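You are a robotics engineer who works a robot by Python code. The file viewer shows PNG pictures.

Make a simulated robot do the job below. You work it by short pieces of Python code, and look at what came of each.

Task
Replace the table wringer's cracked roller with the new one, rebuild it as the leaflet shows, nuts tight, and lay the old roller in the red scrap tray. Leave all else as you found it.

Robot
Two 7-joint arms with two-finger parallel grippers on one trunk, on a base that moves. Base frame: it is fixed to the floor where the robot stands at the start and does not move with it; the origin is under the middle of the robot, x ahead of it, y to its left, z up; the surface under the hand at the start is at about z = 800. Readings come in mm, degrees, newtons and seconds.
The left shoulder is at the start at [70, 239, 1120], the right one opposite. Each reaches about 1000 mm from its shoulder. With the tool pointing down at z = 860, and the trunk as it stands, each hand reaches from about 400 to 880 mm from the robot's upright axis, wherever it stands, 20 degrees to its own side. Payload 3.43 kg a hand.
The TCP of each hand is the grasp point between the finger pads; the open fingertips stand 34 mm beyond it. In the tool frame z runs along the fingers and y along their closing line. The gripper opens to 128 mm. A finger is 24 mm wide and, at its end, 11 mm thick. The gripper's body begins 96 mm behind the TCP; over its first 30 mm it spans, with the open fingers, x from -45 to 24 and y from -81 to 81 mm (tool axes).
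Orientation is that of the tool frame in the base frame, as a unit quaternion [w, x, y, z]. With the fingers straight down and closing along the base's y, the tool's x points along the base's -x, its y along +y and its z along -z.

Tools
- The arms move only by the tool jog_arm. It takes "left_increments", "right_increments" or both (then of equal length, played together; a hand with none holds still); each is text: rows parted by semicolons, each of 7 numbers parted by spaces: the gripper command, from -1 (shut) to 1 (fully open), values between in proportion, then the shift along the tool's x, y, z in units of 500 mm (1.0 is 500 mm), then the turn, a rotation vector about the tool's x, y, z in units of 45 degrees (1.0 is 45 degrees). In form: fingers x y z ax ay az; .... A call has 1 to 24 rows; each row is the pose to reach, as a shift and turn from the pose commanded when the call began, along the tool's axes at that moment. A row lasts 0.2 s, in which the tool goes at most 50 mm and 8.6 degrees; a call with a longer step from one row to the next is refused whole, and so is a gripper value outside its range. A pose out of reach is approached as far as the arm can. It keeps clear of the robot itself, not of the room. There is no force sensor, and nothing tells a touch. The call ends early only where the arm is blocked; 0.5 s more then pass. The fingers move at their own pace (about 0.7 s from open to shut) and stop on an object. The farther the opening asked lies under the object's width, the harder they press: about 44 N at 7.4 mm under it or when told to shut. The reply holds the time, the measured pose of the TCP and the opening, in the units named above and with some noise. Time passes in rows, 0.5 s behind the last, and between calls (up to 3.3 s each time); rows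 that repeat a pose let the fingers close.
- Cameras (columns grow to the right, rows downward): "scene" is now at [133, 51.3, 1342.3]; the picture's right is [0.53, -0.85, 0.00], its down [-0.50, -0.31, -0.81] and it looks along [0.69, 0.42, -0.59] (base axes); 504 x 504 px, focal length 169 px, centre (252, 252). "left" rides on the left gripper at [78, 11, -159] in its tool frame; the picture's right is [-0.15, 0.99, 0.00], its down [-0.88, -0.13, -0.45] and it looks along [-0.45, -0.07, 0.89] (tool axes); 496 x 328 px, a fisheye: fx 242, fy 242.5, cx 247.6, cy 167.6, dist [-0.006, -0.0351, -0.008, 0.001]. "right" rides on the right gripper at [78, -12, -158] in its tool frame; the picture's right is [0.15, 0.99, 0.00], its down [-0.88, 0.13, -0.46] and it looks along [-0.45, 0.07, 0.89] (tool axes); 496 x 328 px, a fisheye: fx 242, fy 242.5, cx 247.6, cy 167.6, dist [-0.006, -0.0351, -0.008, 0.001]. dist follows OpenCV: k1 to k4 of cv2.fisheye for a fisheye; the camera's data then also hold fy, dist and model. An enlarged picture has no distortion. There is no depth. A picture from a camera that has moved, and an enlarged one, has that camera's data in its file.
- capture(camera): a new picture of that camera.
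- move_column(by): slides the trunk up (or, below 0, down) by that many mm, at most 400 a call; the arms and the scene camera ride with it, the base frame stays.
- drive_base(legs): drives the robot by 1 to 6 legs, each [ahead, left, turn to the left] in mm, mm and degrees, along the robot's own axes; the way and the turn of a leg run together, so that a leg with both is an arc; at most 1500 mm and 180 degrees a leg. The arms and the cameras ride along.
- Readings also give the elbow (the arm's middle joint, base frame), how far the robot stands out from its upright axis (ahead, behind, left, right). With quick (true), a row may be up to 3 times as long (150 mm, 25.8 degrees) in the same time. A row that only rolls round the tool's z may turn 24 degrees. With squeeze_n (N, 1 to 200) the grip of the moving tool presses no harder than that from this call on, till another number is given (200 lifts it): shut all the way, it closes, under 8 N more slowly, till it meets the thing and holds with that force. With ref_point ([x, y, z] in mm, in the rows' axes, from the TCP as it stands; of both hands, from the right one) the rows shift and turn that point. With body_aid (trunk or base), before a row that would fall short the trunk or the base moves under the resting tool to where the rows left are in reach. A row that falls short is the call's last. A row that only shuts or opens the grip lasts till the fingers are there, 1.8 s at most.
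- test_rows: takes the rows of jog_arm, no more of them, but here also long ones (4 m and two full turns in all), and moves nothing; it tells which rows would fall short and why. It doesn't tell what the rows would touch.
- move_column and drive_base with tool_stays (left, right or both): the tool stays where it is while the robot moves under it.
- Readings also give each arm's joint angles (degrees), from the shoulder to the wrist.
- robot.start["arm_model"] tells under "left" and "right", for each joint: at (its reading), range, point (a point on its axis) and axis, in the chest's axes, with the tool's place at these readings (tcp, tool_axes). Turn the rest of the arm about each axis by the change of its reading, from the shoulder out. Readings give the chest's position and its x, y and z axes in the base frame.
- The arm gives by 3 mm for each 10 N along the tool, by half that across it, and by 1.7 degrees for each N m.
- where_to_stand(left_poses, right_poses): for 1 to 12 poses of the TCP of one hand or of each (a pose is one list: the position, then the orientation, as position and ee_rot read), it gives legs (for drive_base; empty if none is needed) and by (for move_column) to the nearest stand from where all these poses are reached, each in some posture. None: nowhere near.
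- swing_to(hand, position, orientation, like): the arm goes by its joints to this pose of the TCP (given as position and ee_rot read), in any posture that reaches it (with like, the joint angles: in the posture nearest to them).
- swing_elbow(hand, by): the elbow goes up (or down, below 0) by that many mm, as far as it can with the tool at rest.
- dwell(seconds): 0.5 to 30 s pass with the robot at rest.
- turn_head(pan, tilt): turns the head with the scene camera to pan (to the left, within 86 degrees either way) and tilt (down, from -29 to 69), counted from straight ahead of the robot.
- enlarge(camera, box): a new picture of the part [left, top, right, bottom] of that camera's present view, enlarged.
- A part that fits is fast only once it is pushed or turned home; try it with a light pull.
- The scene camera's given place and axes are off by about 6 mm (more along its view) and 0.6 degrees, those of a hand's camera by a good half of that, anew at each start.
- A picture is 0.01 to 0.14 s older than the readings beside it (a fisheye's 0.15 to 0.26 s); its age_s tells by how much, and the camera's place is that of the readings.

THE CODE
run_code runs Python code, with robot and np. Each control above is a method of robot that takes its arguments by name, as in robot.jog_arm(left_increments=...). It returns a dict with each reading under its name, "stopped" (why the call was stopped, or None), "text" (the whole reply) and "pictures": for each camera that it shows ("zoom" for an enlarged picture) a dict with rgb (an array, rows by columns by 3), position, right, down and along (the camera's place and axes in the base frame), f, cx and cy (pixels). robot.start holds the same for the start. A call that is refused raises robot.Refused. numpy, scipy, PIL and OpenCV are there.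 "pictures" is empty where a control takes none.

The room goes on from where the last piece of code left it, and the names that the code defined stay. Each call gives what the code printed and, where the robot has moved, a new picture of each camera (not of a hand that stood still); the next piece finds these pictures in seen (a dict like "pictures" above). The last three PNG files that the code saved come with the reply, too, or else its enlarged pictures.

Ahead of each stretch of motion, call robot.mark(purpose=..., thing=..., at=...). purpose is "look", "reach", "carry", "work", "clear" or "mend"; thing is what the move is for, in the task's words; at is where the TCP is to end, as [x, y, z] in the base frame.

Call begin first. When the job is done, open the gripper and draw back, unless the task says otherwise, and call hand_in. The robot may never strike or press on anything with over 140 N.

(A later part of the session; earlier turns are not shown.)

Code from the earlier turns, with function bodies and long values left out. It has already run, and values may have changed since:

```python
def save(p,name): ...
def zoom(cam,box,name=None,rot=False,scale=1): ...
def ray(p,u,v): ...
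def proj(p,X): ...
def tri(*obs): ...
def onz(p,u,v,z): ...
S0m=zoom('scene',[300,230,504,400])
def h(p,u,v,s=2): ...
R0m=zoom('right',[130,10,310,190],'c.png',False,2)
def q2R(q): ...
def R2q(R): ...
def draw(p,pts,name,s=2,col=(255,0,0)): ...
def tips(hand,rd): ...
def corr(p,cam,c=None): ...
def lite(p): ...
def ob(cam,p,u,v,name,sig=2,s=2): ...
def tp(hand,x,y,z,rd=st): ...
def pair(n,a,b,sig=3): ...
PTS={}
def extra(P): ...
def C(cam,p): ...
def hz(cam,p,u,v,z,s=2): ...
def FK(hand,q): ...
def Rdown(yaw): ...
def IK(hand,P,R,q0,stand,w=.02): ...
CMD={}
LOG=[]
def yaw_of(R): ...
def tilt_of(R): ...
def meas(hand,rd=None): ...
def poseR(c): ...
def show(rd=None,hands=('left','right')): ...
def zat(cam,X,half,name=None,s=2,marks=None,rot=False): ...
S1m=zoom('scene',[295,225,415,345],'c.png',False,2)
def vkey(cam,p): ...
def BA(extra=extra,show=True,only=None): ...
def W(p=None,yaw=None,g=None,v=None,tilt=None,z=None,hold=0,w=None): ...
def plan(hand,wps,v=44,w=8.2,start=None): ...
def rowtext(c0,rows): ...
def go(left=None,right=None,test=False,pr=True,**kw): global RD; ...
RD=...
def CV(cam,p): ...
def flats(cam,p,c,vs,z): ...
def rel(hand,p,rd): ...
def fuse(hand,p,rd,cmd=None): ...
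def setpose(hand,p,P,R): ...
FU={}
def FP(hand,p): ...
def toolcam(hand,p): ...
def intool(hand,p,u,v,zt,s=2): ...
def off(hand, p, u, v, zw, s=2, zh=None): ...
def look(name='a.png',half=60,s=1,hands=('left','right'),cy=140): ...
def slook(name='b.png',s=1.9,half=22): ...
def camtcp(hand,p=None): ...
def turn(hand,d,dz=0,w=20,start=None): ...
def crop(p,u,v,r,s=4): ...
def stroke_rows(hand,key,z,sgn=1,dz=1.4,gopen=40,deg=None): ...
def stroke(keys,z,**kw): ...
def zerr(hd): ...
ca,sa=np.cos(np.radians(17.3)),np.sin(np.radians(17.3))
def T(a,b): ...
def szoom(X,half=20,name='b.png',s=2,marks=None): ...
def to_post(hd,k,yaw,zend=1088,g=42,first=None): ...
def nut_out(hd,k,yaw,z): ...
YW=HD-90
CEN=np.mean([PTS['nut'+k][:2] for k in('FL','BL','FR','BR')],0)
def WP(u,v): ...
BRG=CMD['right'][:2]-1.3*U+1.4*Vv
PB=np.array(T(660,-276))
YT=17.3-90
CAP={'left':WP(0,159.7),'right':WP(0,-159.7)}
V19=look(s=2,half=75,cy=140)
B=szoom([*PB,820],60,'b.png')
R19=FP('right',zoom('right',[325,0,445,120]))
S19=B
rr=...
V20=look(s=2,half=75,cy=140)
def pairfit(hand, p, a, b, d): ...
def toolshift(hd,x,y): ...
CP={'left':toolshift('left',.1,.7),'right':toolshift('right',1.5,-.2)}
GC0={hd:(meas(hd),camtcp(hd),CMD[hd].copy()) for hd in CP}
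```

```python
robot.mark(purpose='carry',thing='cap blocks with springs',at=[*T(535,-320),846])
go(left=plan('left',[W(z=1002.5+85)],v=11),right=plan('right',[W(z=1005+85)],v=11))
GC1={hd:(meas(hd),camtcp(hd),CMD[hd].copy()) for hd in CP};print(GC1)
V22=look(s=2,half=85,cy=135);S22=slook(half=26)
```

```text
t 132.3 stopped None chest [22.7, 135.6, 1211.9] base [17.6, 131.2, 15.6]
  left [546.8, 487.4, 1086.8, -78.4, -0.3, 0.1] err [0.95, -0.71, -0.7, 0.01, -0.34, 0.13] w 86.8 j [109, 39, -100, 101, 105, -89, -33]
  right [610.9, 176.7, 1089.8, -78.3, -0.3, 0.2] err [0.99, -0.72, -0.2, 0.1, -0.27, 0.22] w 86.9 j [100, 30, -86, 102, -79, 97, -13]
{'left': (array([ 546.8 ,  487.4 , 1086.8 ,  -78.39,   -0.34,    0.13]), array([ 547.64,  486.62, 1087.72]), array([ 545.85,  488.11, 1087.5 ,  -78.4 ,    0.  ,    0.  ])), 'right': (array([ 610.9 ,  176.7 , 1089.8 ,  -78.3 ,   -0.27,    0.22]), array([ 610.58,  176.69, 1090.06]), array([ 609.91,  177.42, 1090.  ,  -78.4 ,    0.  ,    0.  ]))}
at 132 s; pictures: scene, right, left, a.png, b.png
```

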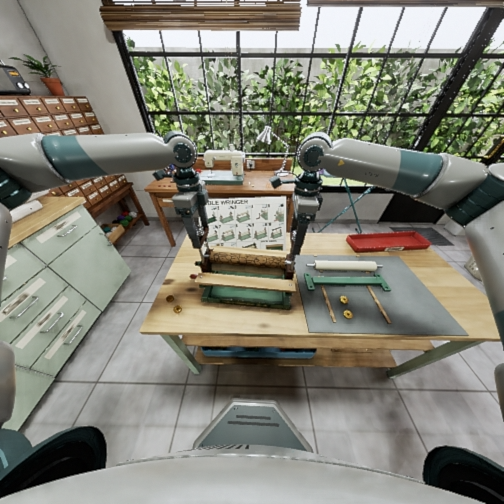

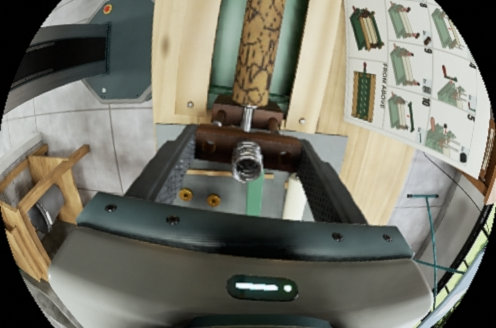

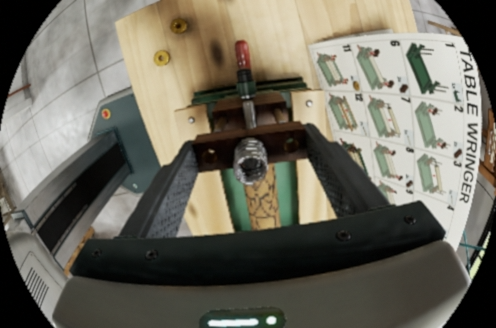

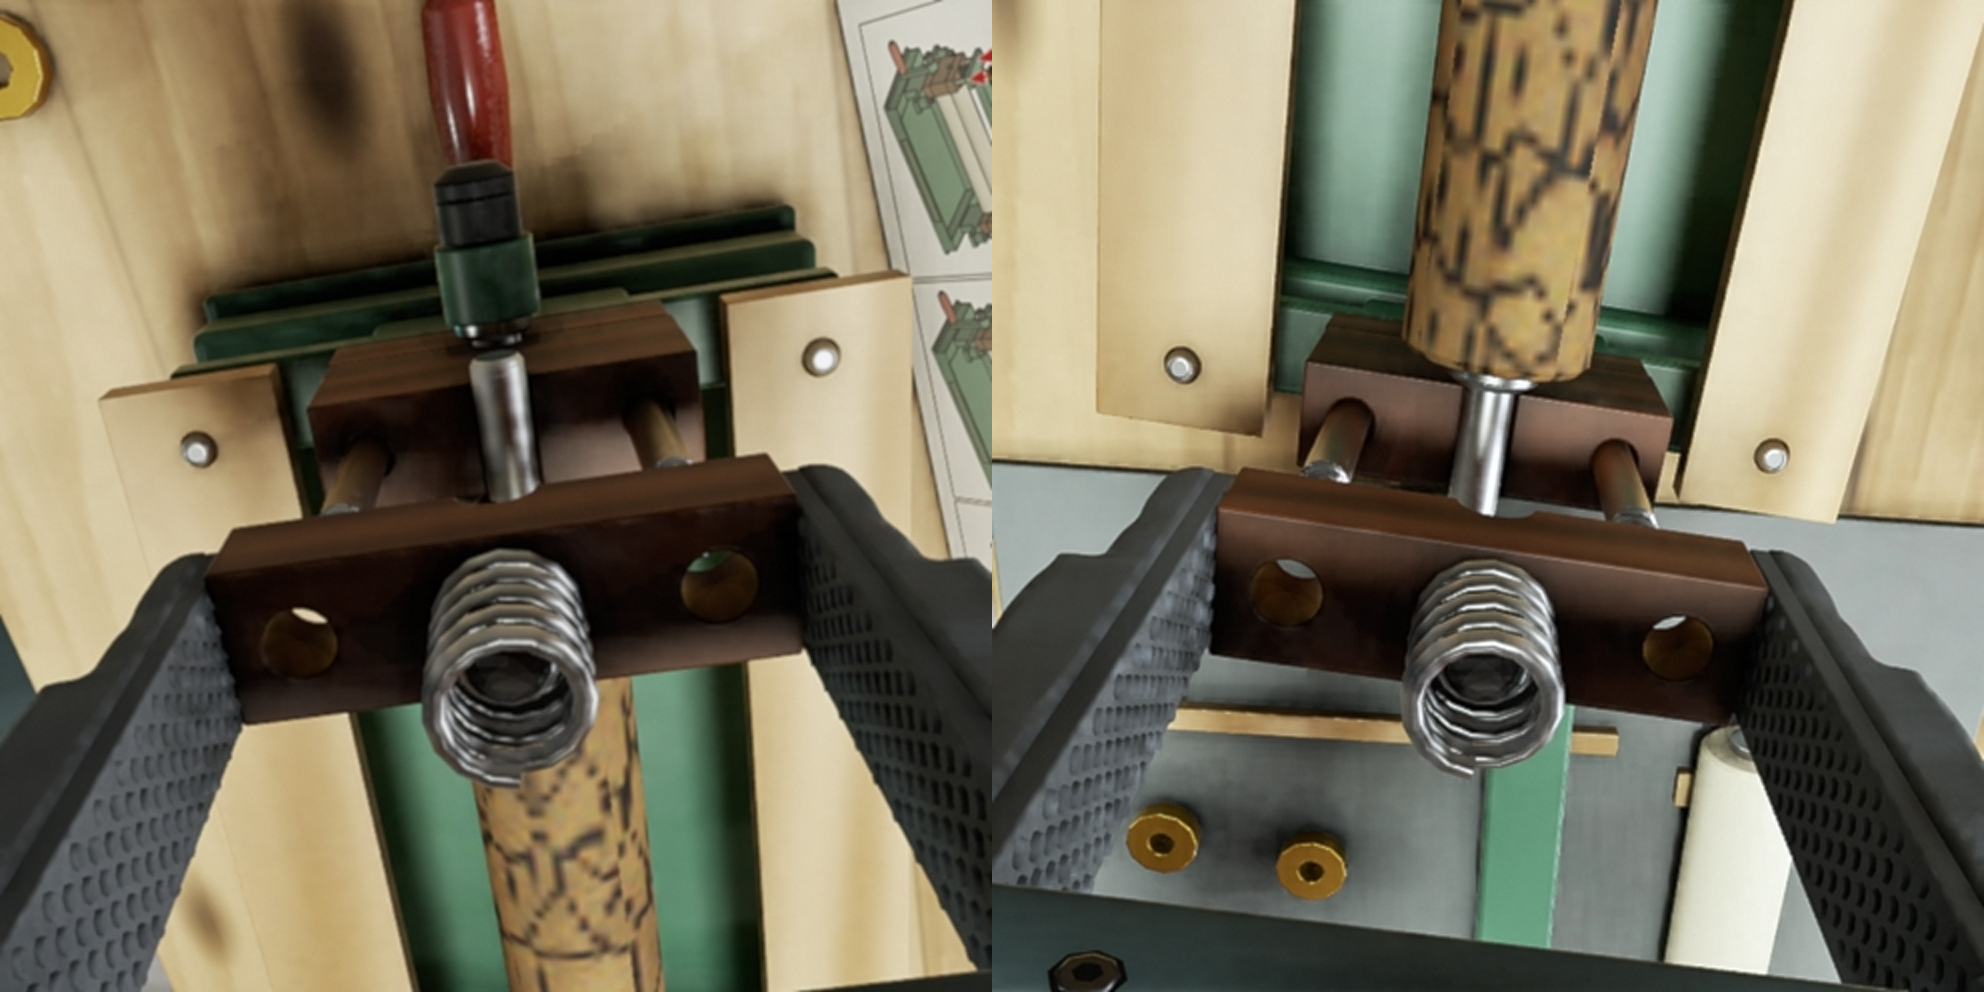

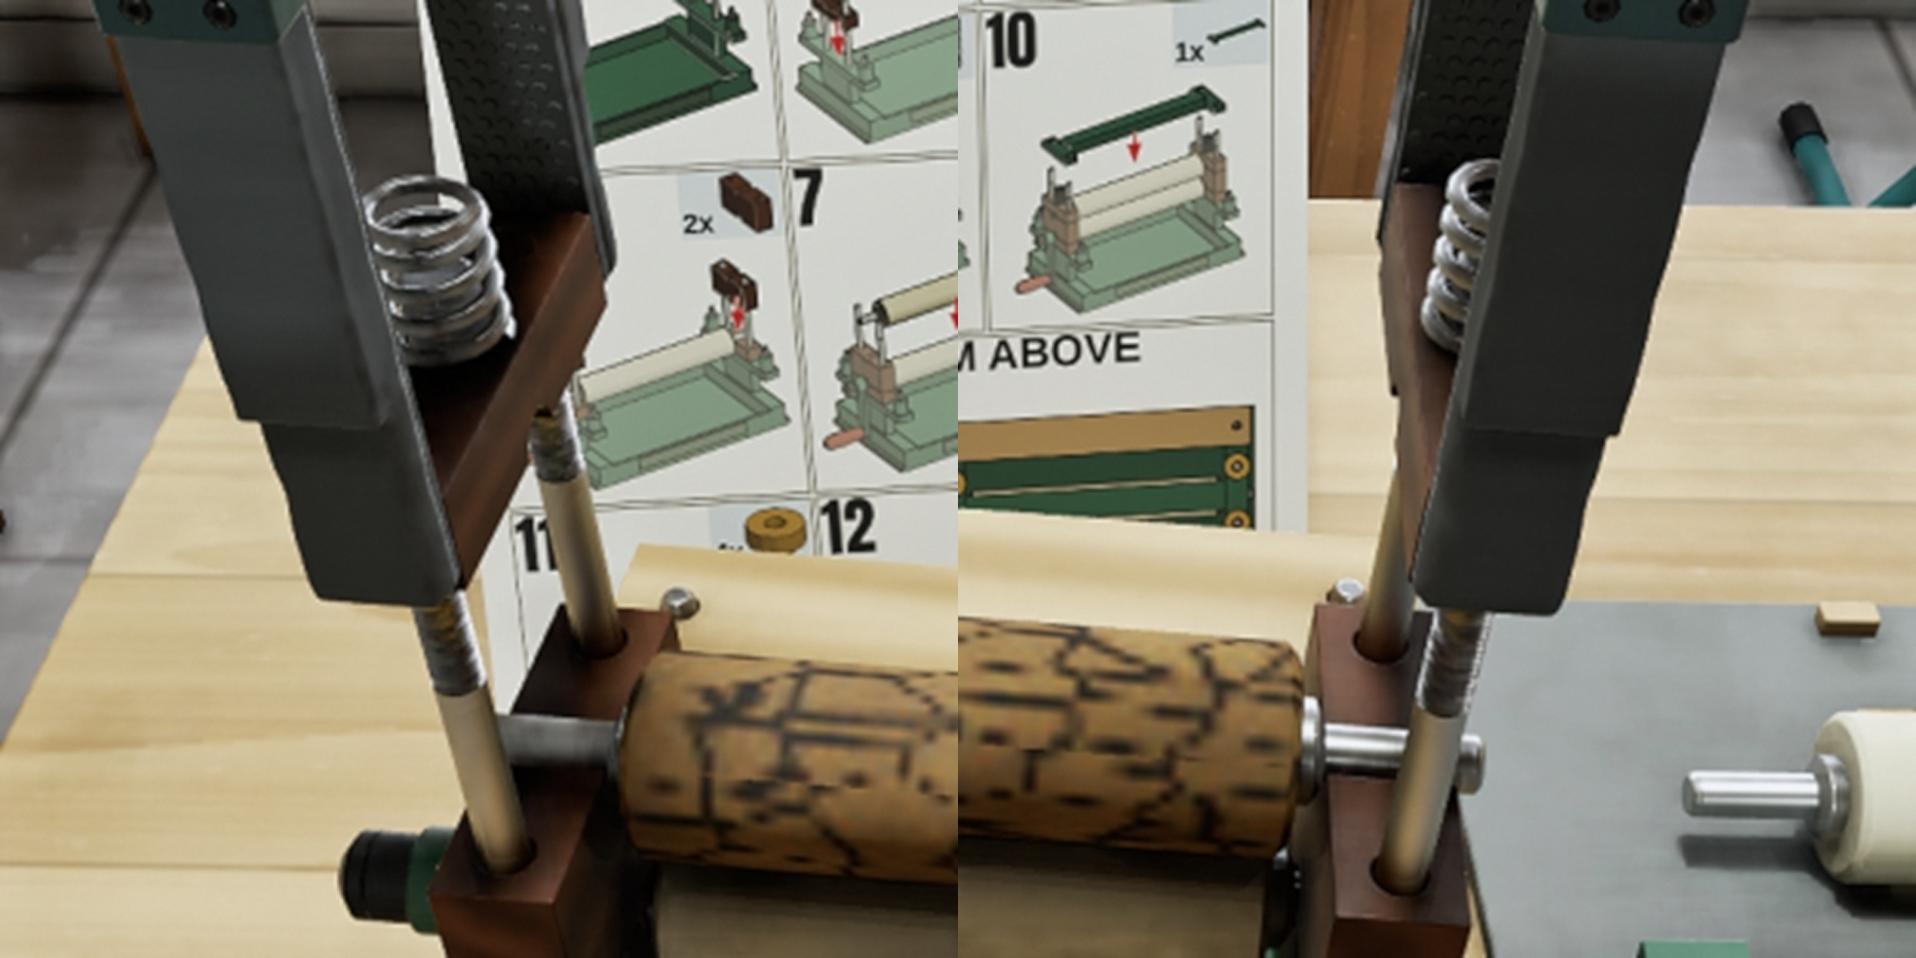

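```python
PC=np.array(T(535,-320))
rr=plan('right',[W(z=1105,v=12),W([*(PC*.85+CP['right']*.15),1098],yaw=YT,v=32),W([*PC,1040],v=32),W(z=885,v=38),W(z=856,v=18),W(z=845.5,v=5)])
ll=plan('left',[W(z=1105,v=12),W([*WP(-40,285),1110],v=22)])
go(left=ll,right=rr);print(zerr('right'))
GC2=(meas('right'),camtcp('right'),CMD['right'].copy());print(GC2)
V23=look(s=2,half=85,cy=135);B=szoom([*PC,830],30,'b.png')
```

```text
t 137.6 stopped None chest [21.5, 134.8, 1218.2] base [17.6, 131.2, 15.6]
  left [480.3, 599.8, 1112.3, -78.4, 0.1, 0.3] err [-0.51, -2.77, 2.3, 0.01, 0.06, 0.25] w 86.8 j [112, 54, -100, 105, 104, -94, -43]
  right [606.2, -150.1, 846.1, -73.0, -0.3, 0.2] err [0.24, -3.67, 0.6, -0.31, -0.28, 0.2] w 86.9 j [75, 71, -94, 114, -102, 76, -47]
0.5298510827506107
(array([ 606.2 , -150.1 ,  846.1 ,  -73.01,   -0.28,    0.2 ]), array([ 606.05, -148.11,  845.96]), array([ 605.96, -146.43,  845.5 ,  -72.7 ,    0.  ,    0.  ]))
at 138 s; pictures: scene, right, left, a.png, b.png
```

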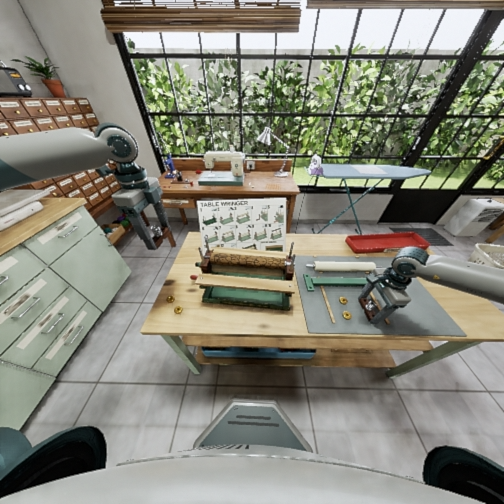

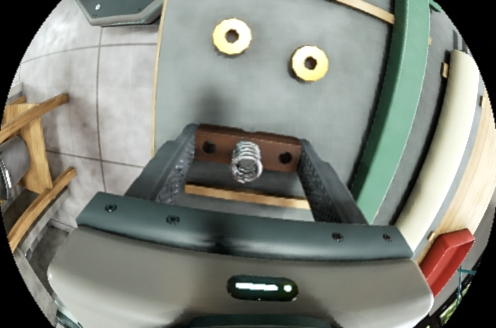

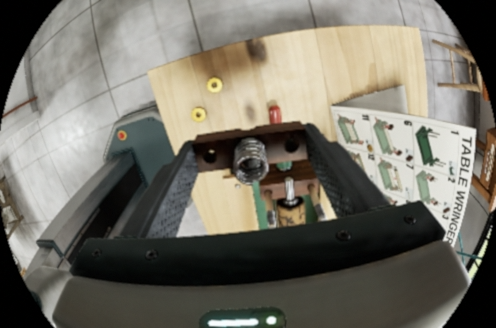

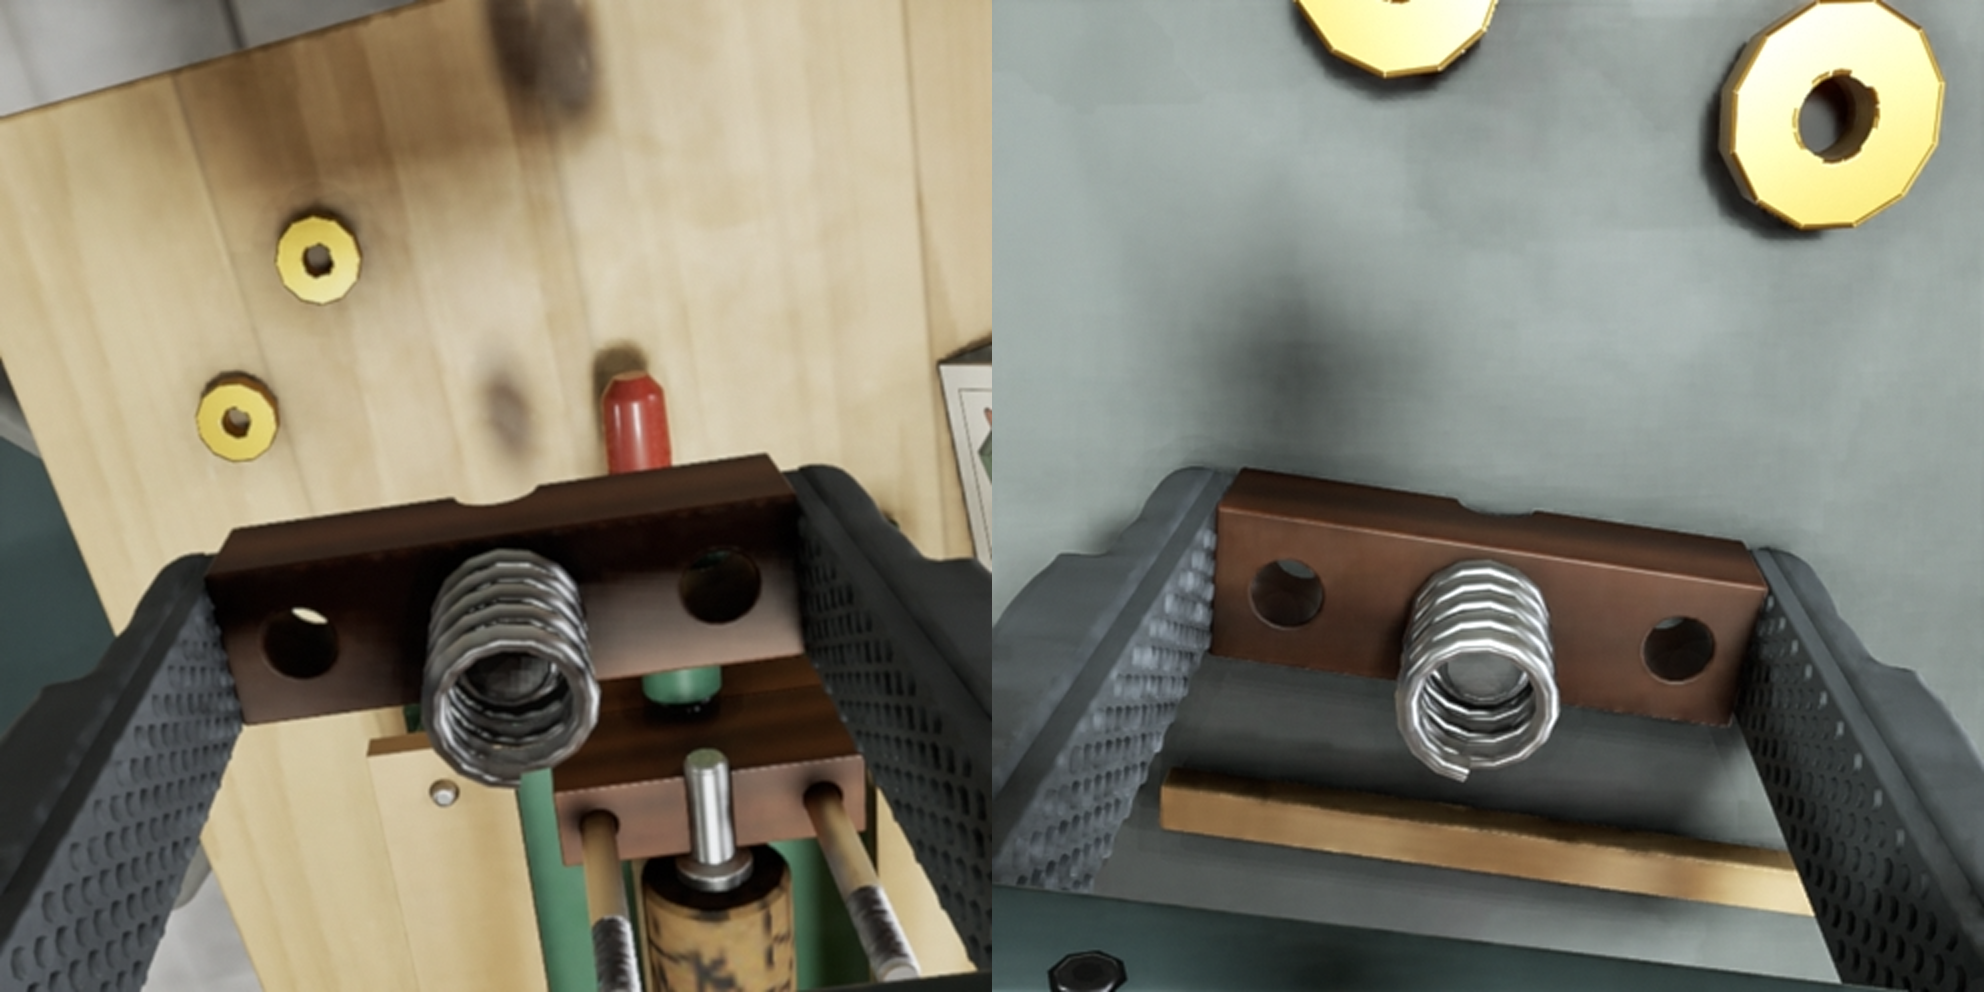

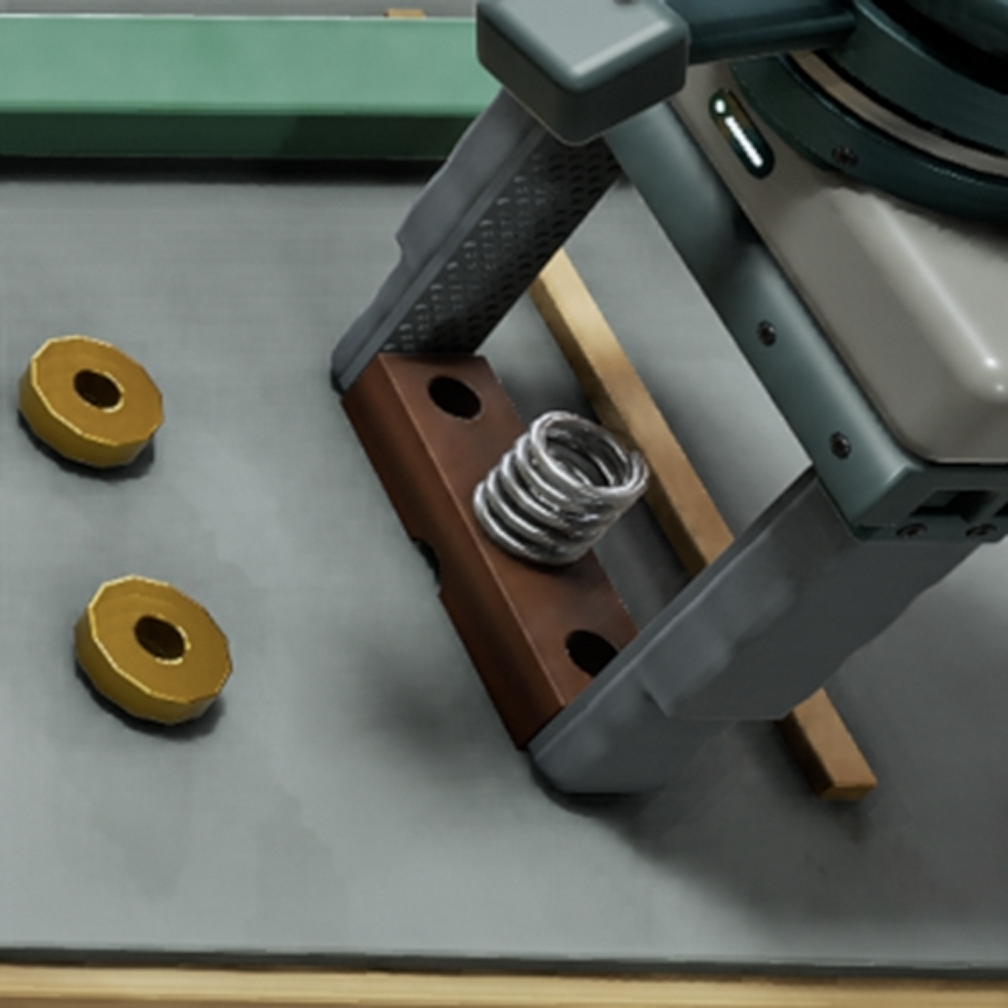

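```python
robot.mark(purpose='reach',thing='cracked roller',at=[*BRG,1040])
RC=CEN+[0,1.2]
rr=plan('right',[W(z=844.6),W(g=104,hold=1),W(z=915),W([*PC,1060],g=90),W([*(PC*.8+RC*.2),1108],g=64,yaw=YW),W([*(PC*.08+RC*.92),1108]),W([*RC,1085]),W(z=1035,v=25)])
go(right=rr);print(camtcp('right'))
V24=zoom('right',[180,0,340,160],'a.png',False,2);B=szoom([*PC,830],20,'b.png',1)
```

```text
t 143.1 stopped None chest [22.8, 136.1, 1213.0] base [17.6, 131.2, 15.6]
  right [578.4, 335.0, 1036.2, -78.6, 0.0, 0.0] err [1.1, 2.37, 1.2, -0.15, 0.0, 0.0] w 64.0 j [96, 10, -90, 89, -84, 92, -7]
[ 577.8   333.51 1035.68]
at 143 s; pictures: scene, right, a.png, b.png
```

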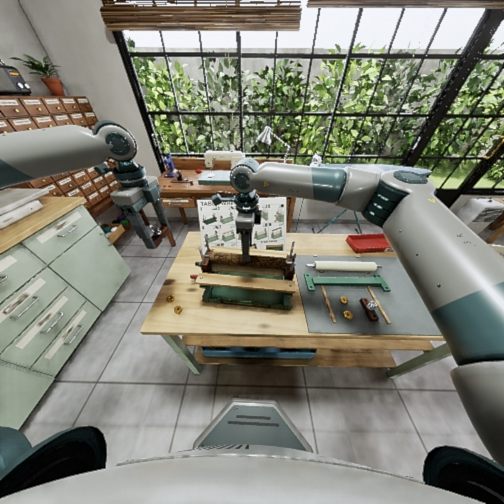

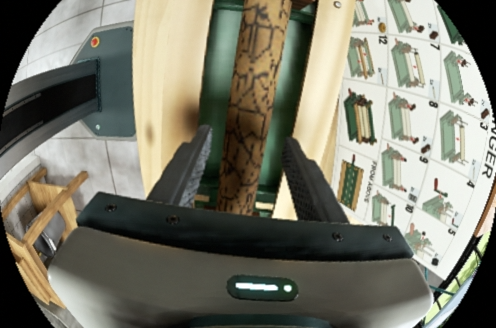

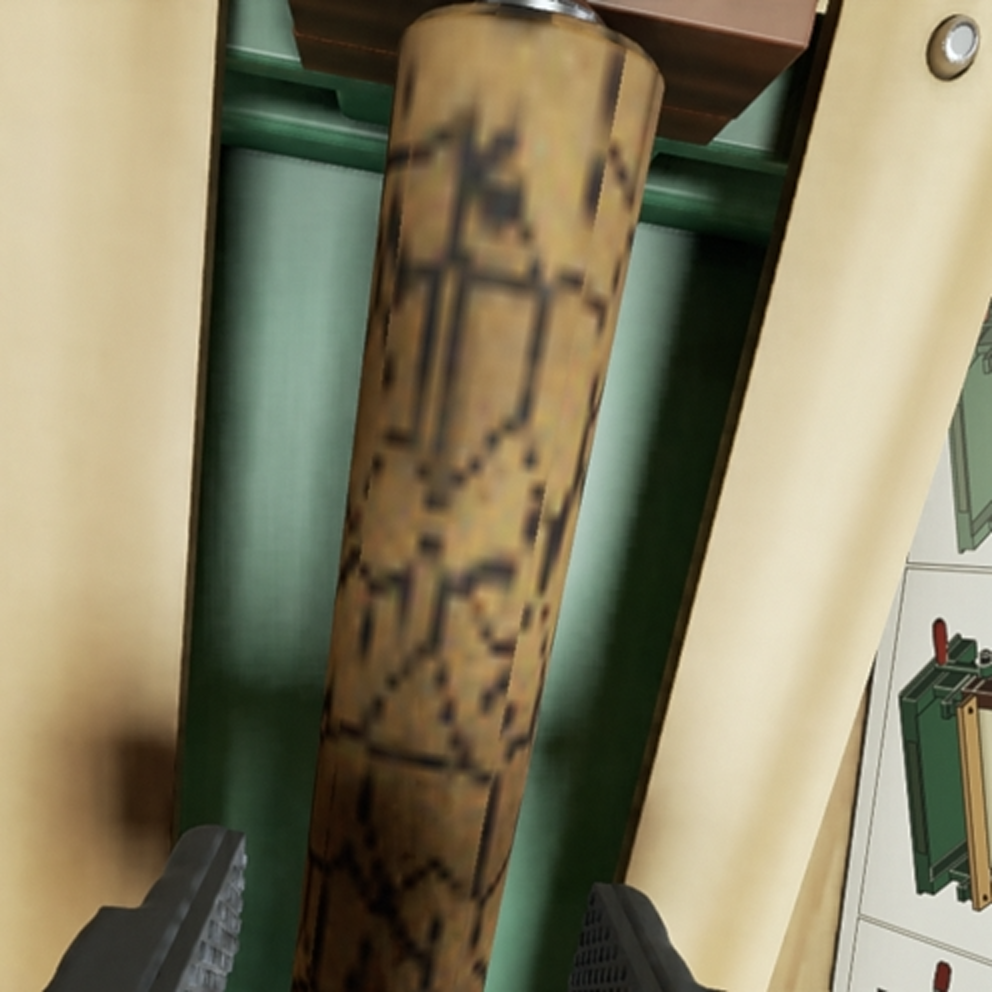

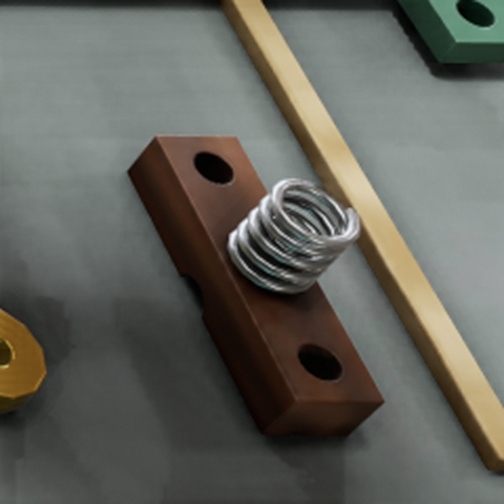

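```python
zt=1036-964.3
for a,b in[((395,70),(657,110)),((345,500),(572,530)),((297,960),(488,985))]:
    A=intool('right',V24,*a,zt);B=intool('right',V24,*b,zt);print((A+B)/2,B[1]-A[1])
print('end top',intool('right',V24,530,10,zt-21))
def AB(X): return np.array([X[0]*ca+X[1]*sa,-X[0]*sa+X[1]*ca,X[2]])
for n,uv,z in[('front',(118,857),812.6),('mid',(288,889),812.6),('back',(392,907),812.6),('tip',(299,609),828.6),('bodyL',(163,765),828.6),('bodyR',(316,782),828.6)]:print(n,AB(hz('right',R19,*uv,z)))
for uv in[(687,690),(703,819),(713,893),(305,944),(227,749)]:print('chock',AB(hz('right',FP('right',R0m),*uv,812.6)))
print(AB(hz('scene',S19,194,366,828.6)),AB(hz('scene',S19,829,376,828.6)),AB(hz('scene',S1m,96,346,828.6)),AB(hz('scene',S1m,728,358,828.6)),AB(hz('scene',S0m,93,281,828.6)),AB(hz('scene',S0m,557,361,828.6)))
```

```text
[132.72  -0.95  71.7 ] 43.844287277908734
[67.97 -1.21 71.7 ] 43.75452424437759
[-28.55  -0.07  71.7 ] 44.224063481373285
end top [136.88  -3.35  50.7 ]
front [ 728.71 -198.99  812.6 ]
mid [ 794.79 -200.05  812.6 ]
back [ 836.7 -200.2  812.6]
tip [ 750.78 -132.24  828.6 ]
bodyL [ 727.31 -172.67  828.6 ]
bodyR [ 776.6  -169.88  828.6 ]
chock [ 727.47 -198.38  812.6 ]
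chock [ 793.79 -199.89  812.6 ]
chock [ 835.76 -200.42  812.6 ]
chock [ 832.69 -418.74  812.6 ]
chock [ 722.36 -422.21  812.6 ]
[ 751.31 -130.95  828.6 ] [ 746.42 -488.69  828.6 ] [ 751.21 -130.93  828.6 ] [ 745.8  -488.47  828.6 ] [ 750.67 -131.74  828.6 ] [ 747.89 -488.45  828.6 ]
at 143 s; pictures: none, as the robot has not moved
```

```python
RG=toolshift('right',-2,-.8);print(RG)
go(right=plan('right',[W([*RG,987.5],hold=1),W(g=0)],v=20))
GR0=(meas('right'),camtcp('right'),CMD['right'].copy());print(GR0)
V25=zoom('right',[180,0,340,160],'a.png',False,2);S25=slook(half=26);L25=zoom('left',[250,155,330,235])
```

```text
[576.91 330.51]
t 145.3 stopped None chest [23.2, 136.2, 1213.0] base [17.7, 131.2, 15.6]
  right [577.6, 329.0, 985.8, -78.4, 0.0, 0.0] err [0.69, -1.51, -1.7, 0.01, 0.0, 0.0] w 42.9 j [92, 11, -92, 91, -88, 88, -6]
(array([577.6 , 329.  , 985.8 , -78.39,   0.  ,   0.  ]), array([577.27, 329.68, 986.25]), array([576.91, 330.51, 987.5 , -78.4 ,   0.  ,   0.  ]))
at 145 s; pictures: scene, right, a.png, b.png
```

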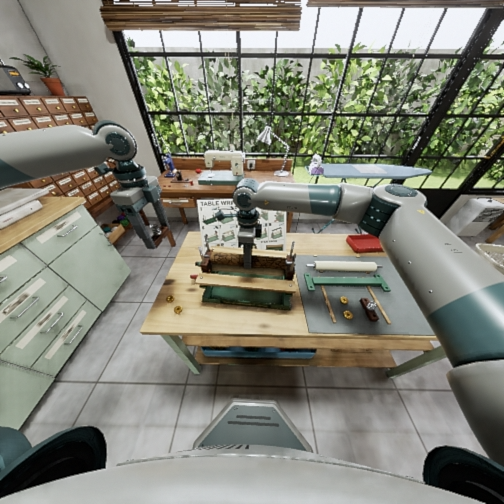

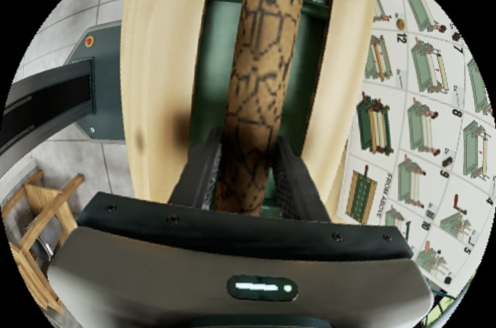

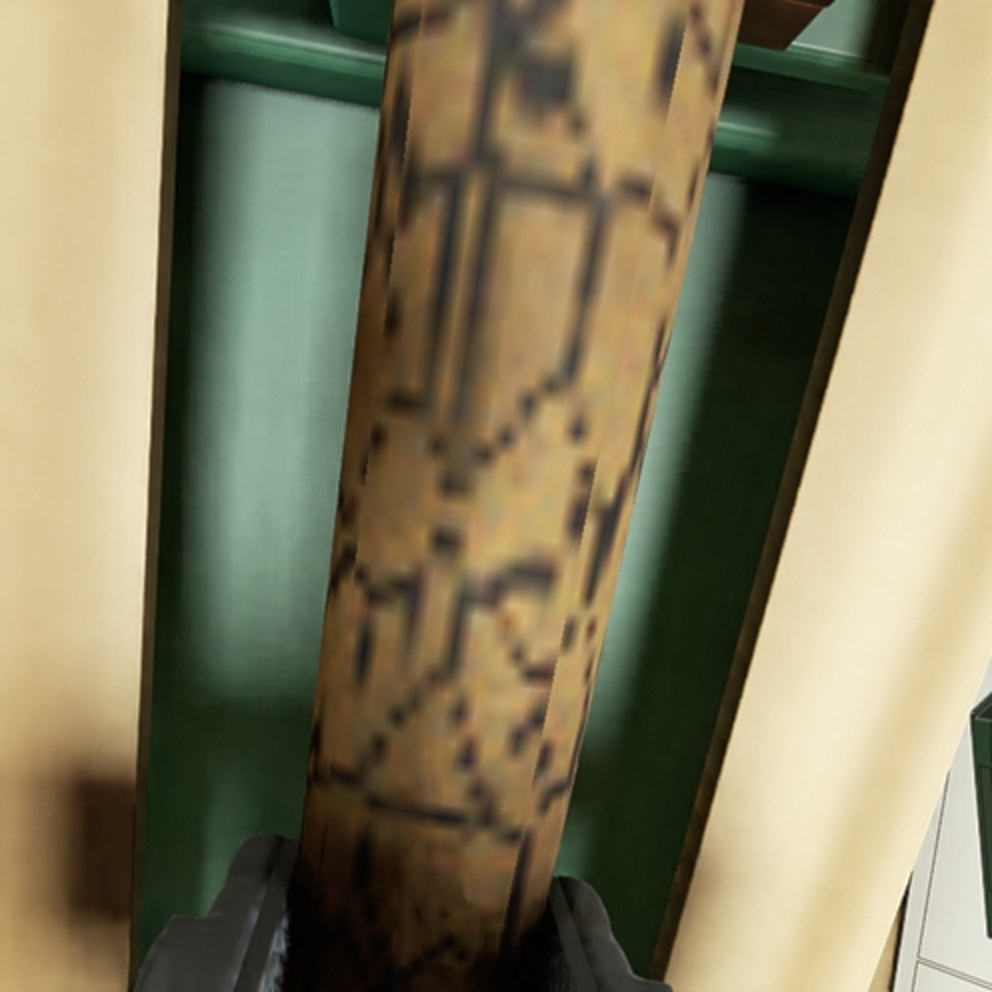

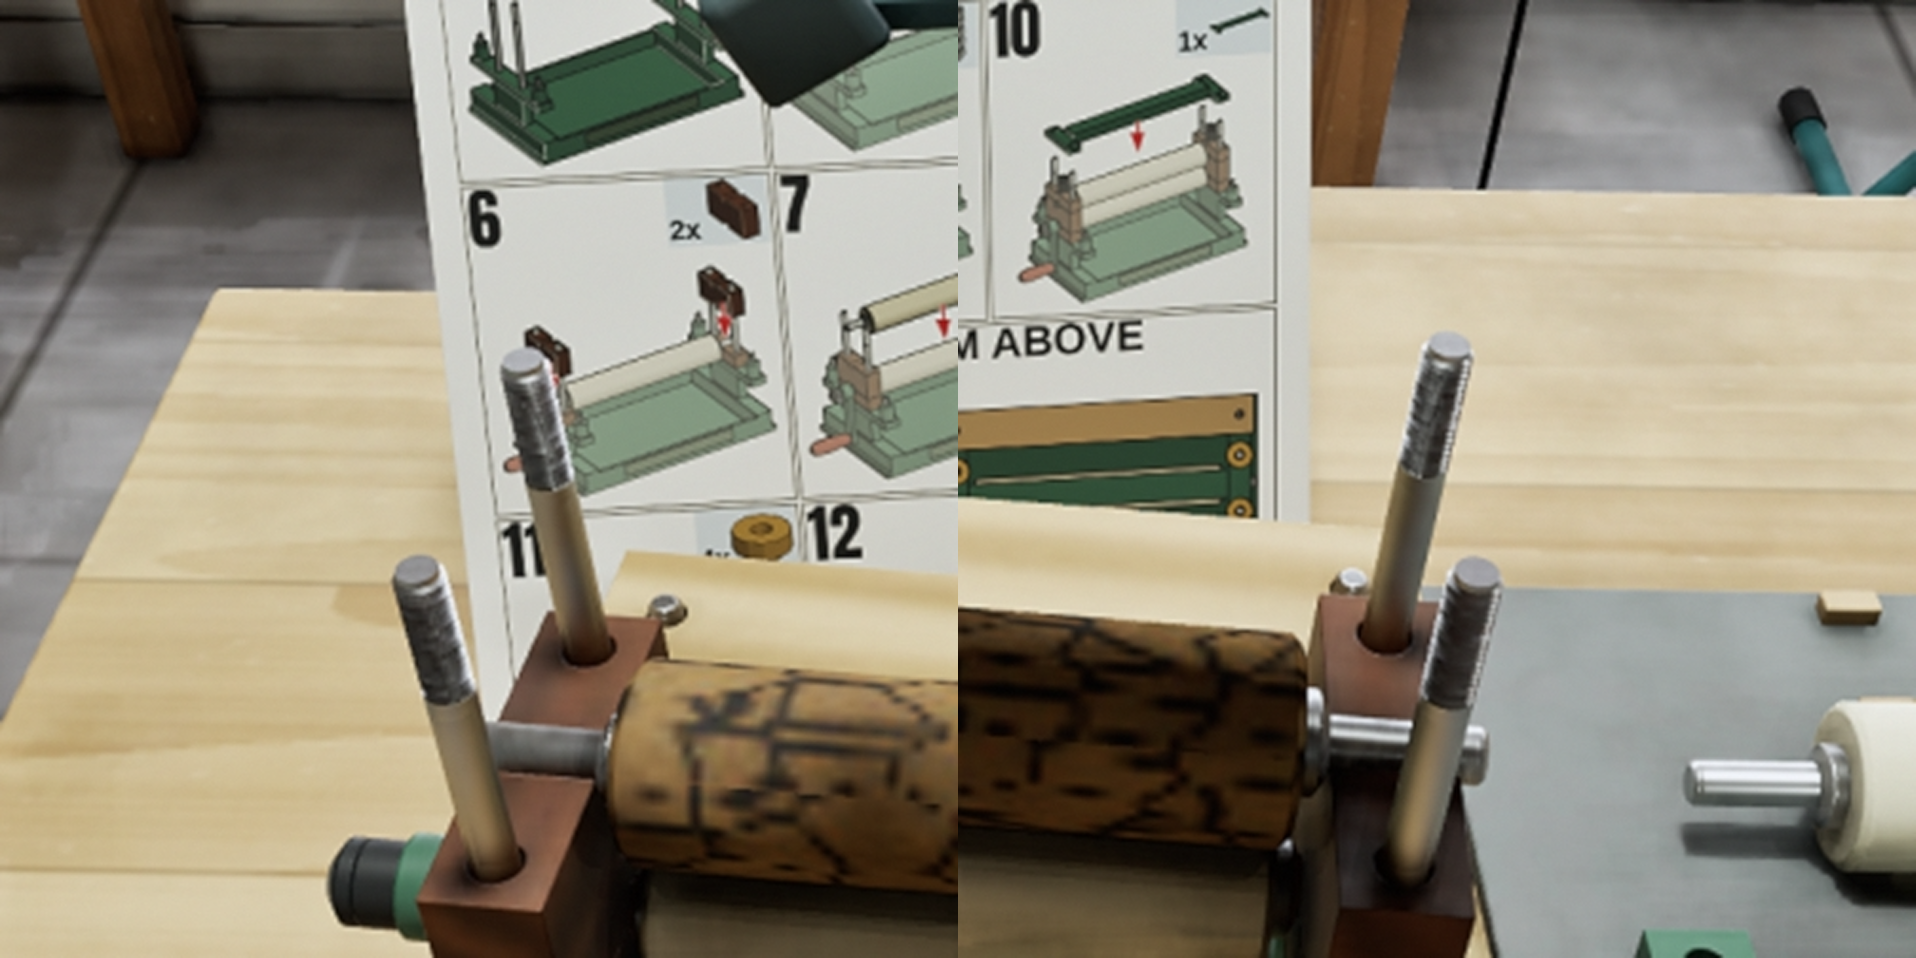

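```python
YM=16.6-90
PO=np.array(T(813.7,-309.5));PN=np.array(T(748.8,-310))
robot.mark(purpose='carry',thing='cracked roller',at=[*PO,850])
rr=plan('right',[W(z=1000,v=10),W(z=1095,v=24),W([*(RG*.93+PO*.07),1110],v=30),W([*(RG*.15+PO*.85),1100],yaw=YM,v=38),W([*PO,1040],v=38),W(z=900,v=38),W(z=872,v=18)])
go(right=rr);print(camtcp('right'))
V26=zoom('right',[170,0,340,170],'a.png',False,2);B=szoom([*PO,830],45,'b.png',2);S26=slook('c.png',half=26)
```

```text
t 152.5 stopped None chest [23.4, 134.8, 1212.8] base [17.6, 131.2, 15.6]
  right [868.6, -54.5, 872.7, -73.6, -0.3, 0.0] err [-0.33, -0.98, 0.7, -0.18, -0.25, 0.05] w 42.9 j [82, 35, -91, 50, -92, 82, -76]
[869.17 -54.59 872.61]
at 152 s; pictures: scene, right, a.png, b.png, c.png
```

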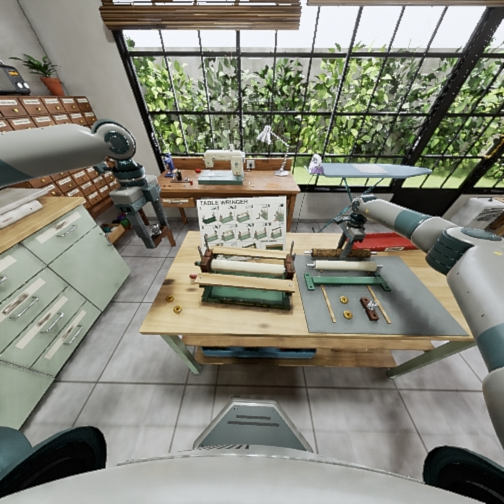

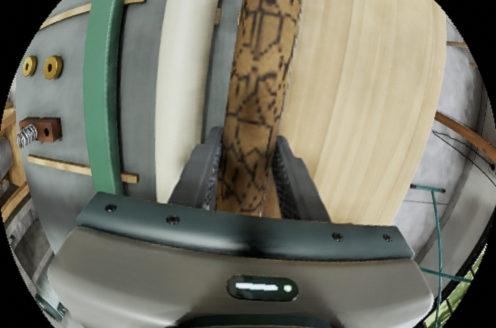

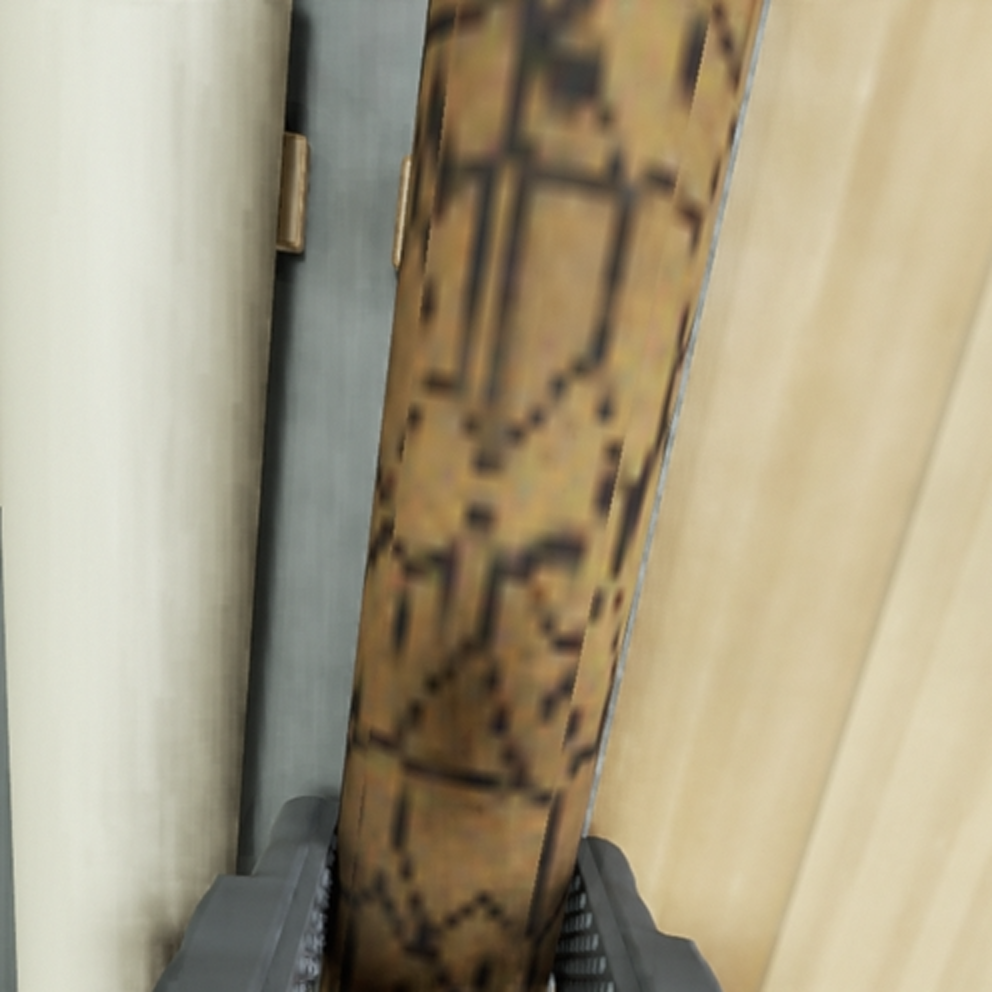

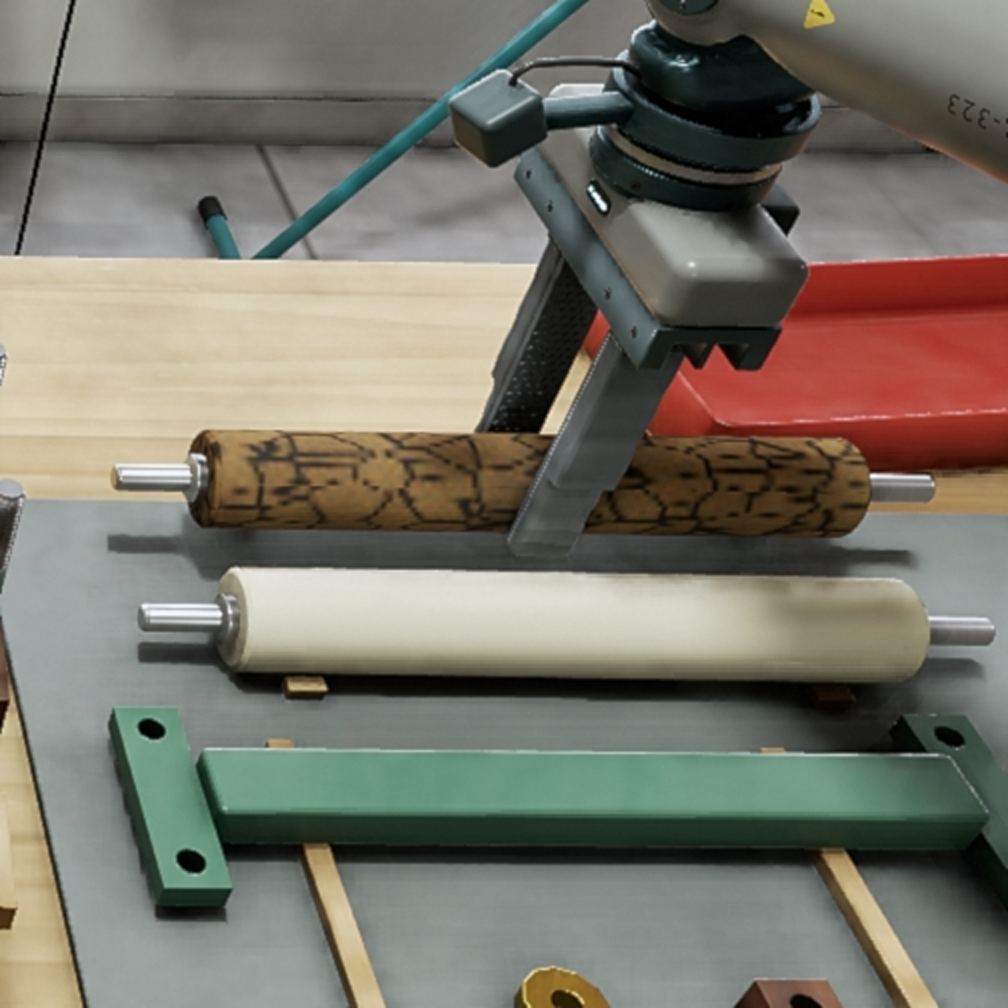

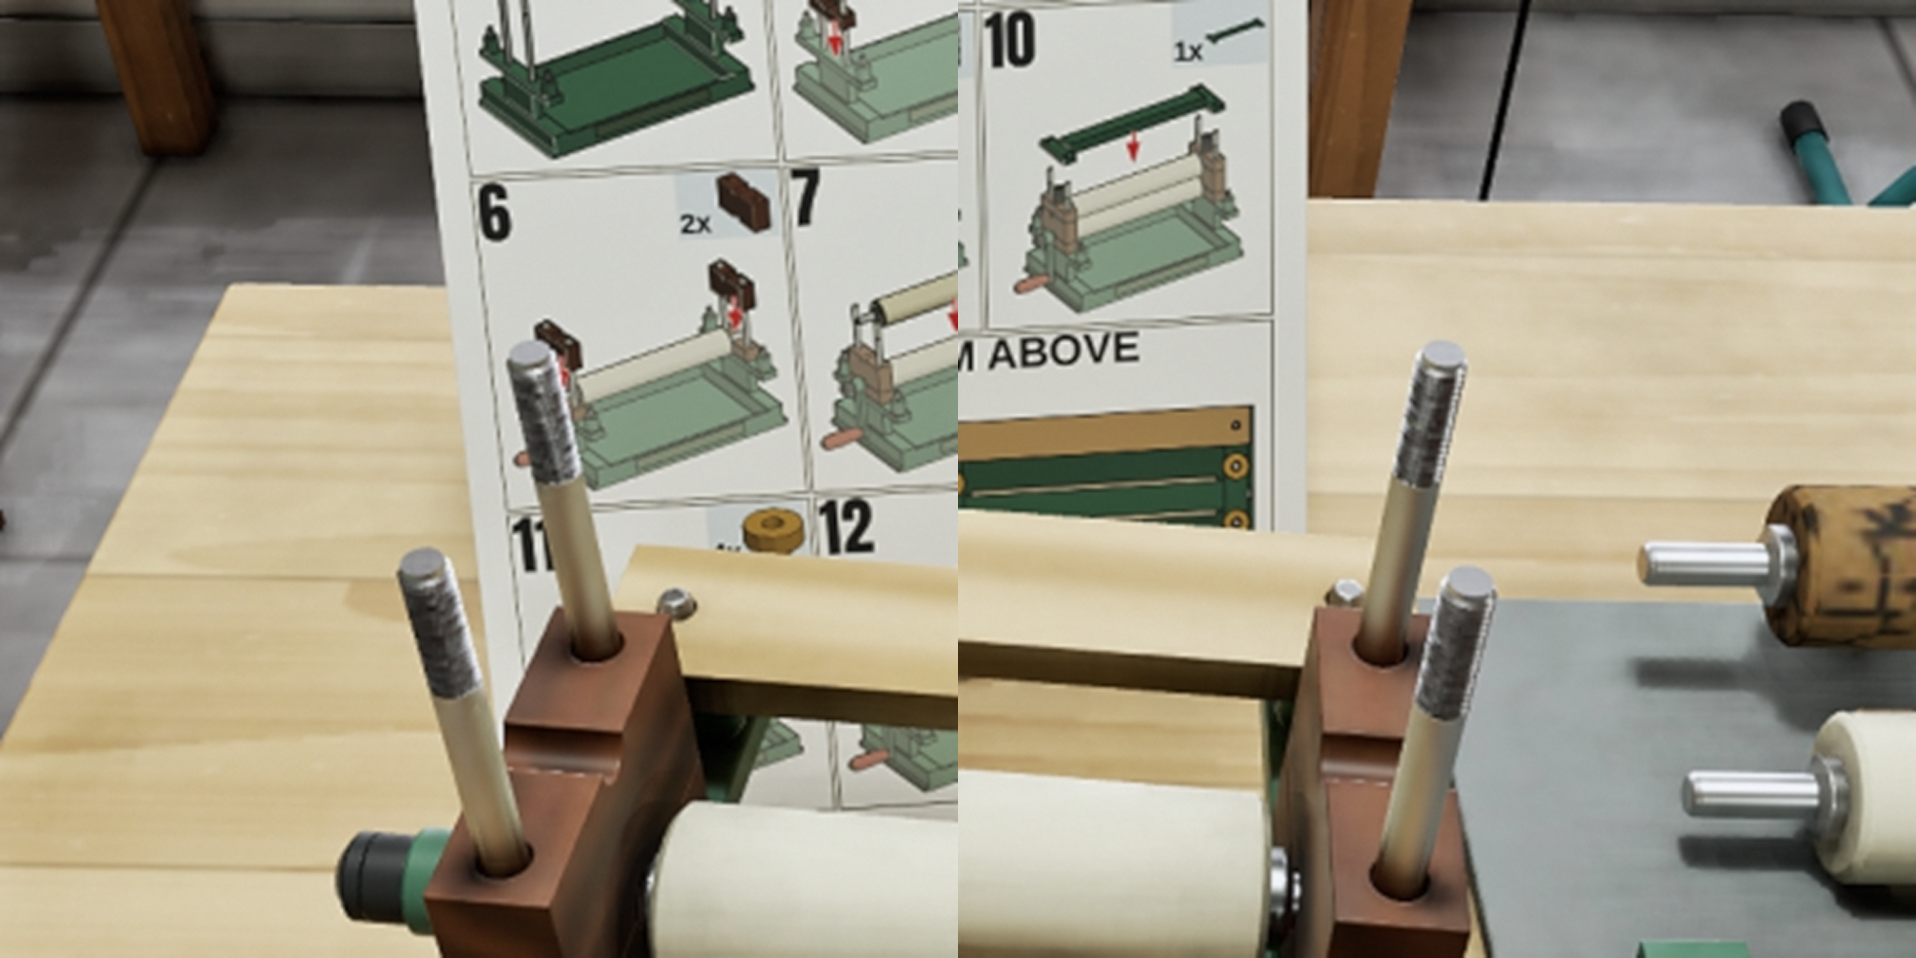

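```python
print(intool('right',V26,399,210,872.6-812.6),intool('right',V26,302,190,872.6-812.6),intool('right',V26,288,50,872.6-832),intool('right',V26,240,830,872.6-832))
print(AB(hz('scene',B,114,477,851)),AB(hz('scene',B,933,488,851)),AB(hz('scene',B,141,617,828.6)),AB(hz('scene',B,992,631,828.6)),AB(camtcp('right')))
```

```text
[109.36 -24.98  60.  ] [109.64 -41.67  60.  ] [123.37 -42.72  40.6 ] [  0.99 -42.01  40.6 ]
[ 813.64 -128.91  851.  ] [ 809.74 -486.67  851.  ] [ 750.77 -131.25  828.6 ] [ 745.74 -488.5   828.6 ] [ 813.62 -310.59  872.61]
at 152 s; pictures: none, as the robot has not moved
```

```python
go(right=plan('right',[W(z=856,v=12),W(z=849.8,v=5)]));print(zerr('right'));GO=(meas('right'),camtcp('right'),CMD['right'].copy())
robot.mark(purpose='reach',thing='new roller',at=[*PN,850])
PN=np.array(T(748.6,-309))
go(right=plan('right',[W(g=53,hold=1),W(z=892,v=22),W([*(PO*.8+PN*.2),900],v=22),W([*(PO*.1+PN*.9),900],v=25),W([*PN,892],v=15)]));print(AB(camtcp('right')),AB(meas('right')))
V27=zoom('right',[170,0,340,170],'a.png',False,2);B=szoom([*PO,830],45,'b.png',2)
```

```text
t 153.6 stopped None chest [22.9, 134.8, 1212.9] base [17.6, 131.2, 15.6]
  right [868.1, -55.3, 851.5, -73.6, -0.2, -0.0] err [-0.83, -1.78, 1.7, -0.18, -0.16, -0.02] w 42.9 j [81, 35, -91, 49, -92, 80, -77]
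1.5898720148084067
t 156.7 stopped None chest [22.1, 134.3, 1212.4] base [17.6, 131.2, 15.6]
  right [807.2, -74.1, 891.6, -73.6, -0.2, 0.1] err [0.58, -1.69, -0.4, -0.18, -0.18, 0.14] w 53.0 j [83, 46, -91, 72, -93, 83, -65]
[ 748.81 -310.86  892.09] [ 748.65 -310.79  891.6 ]
at 157 s; pictures: scene, right, a.png, b.png
```

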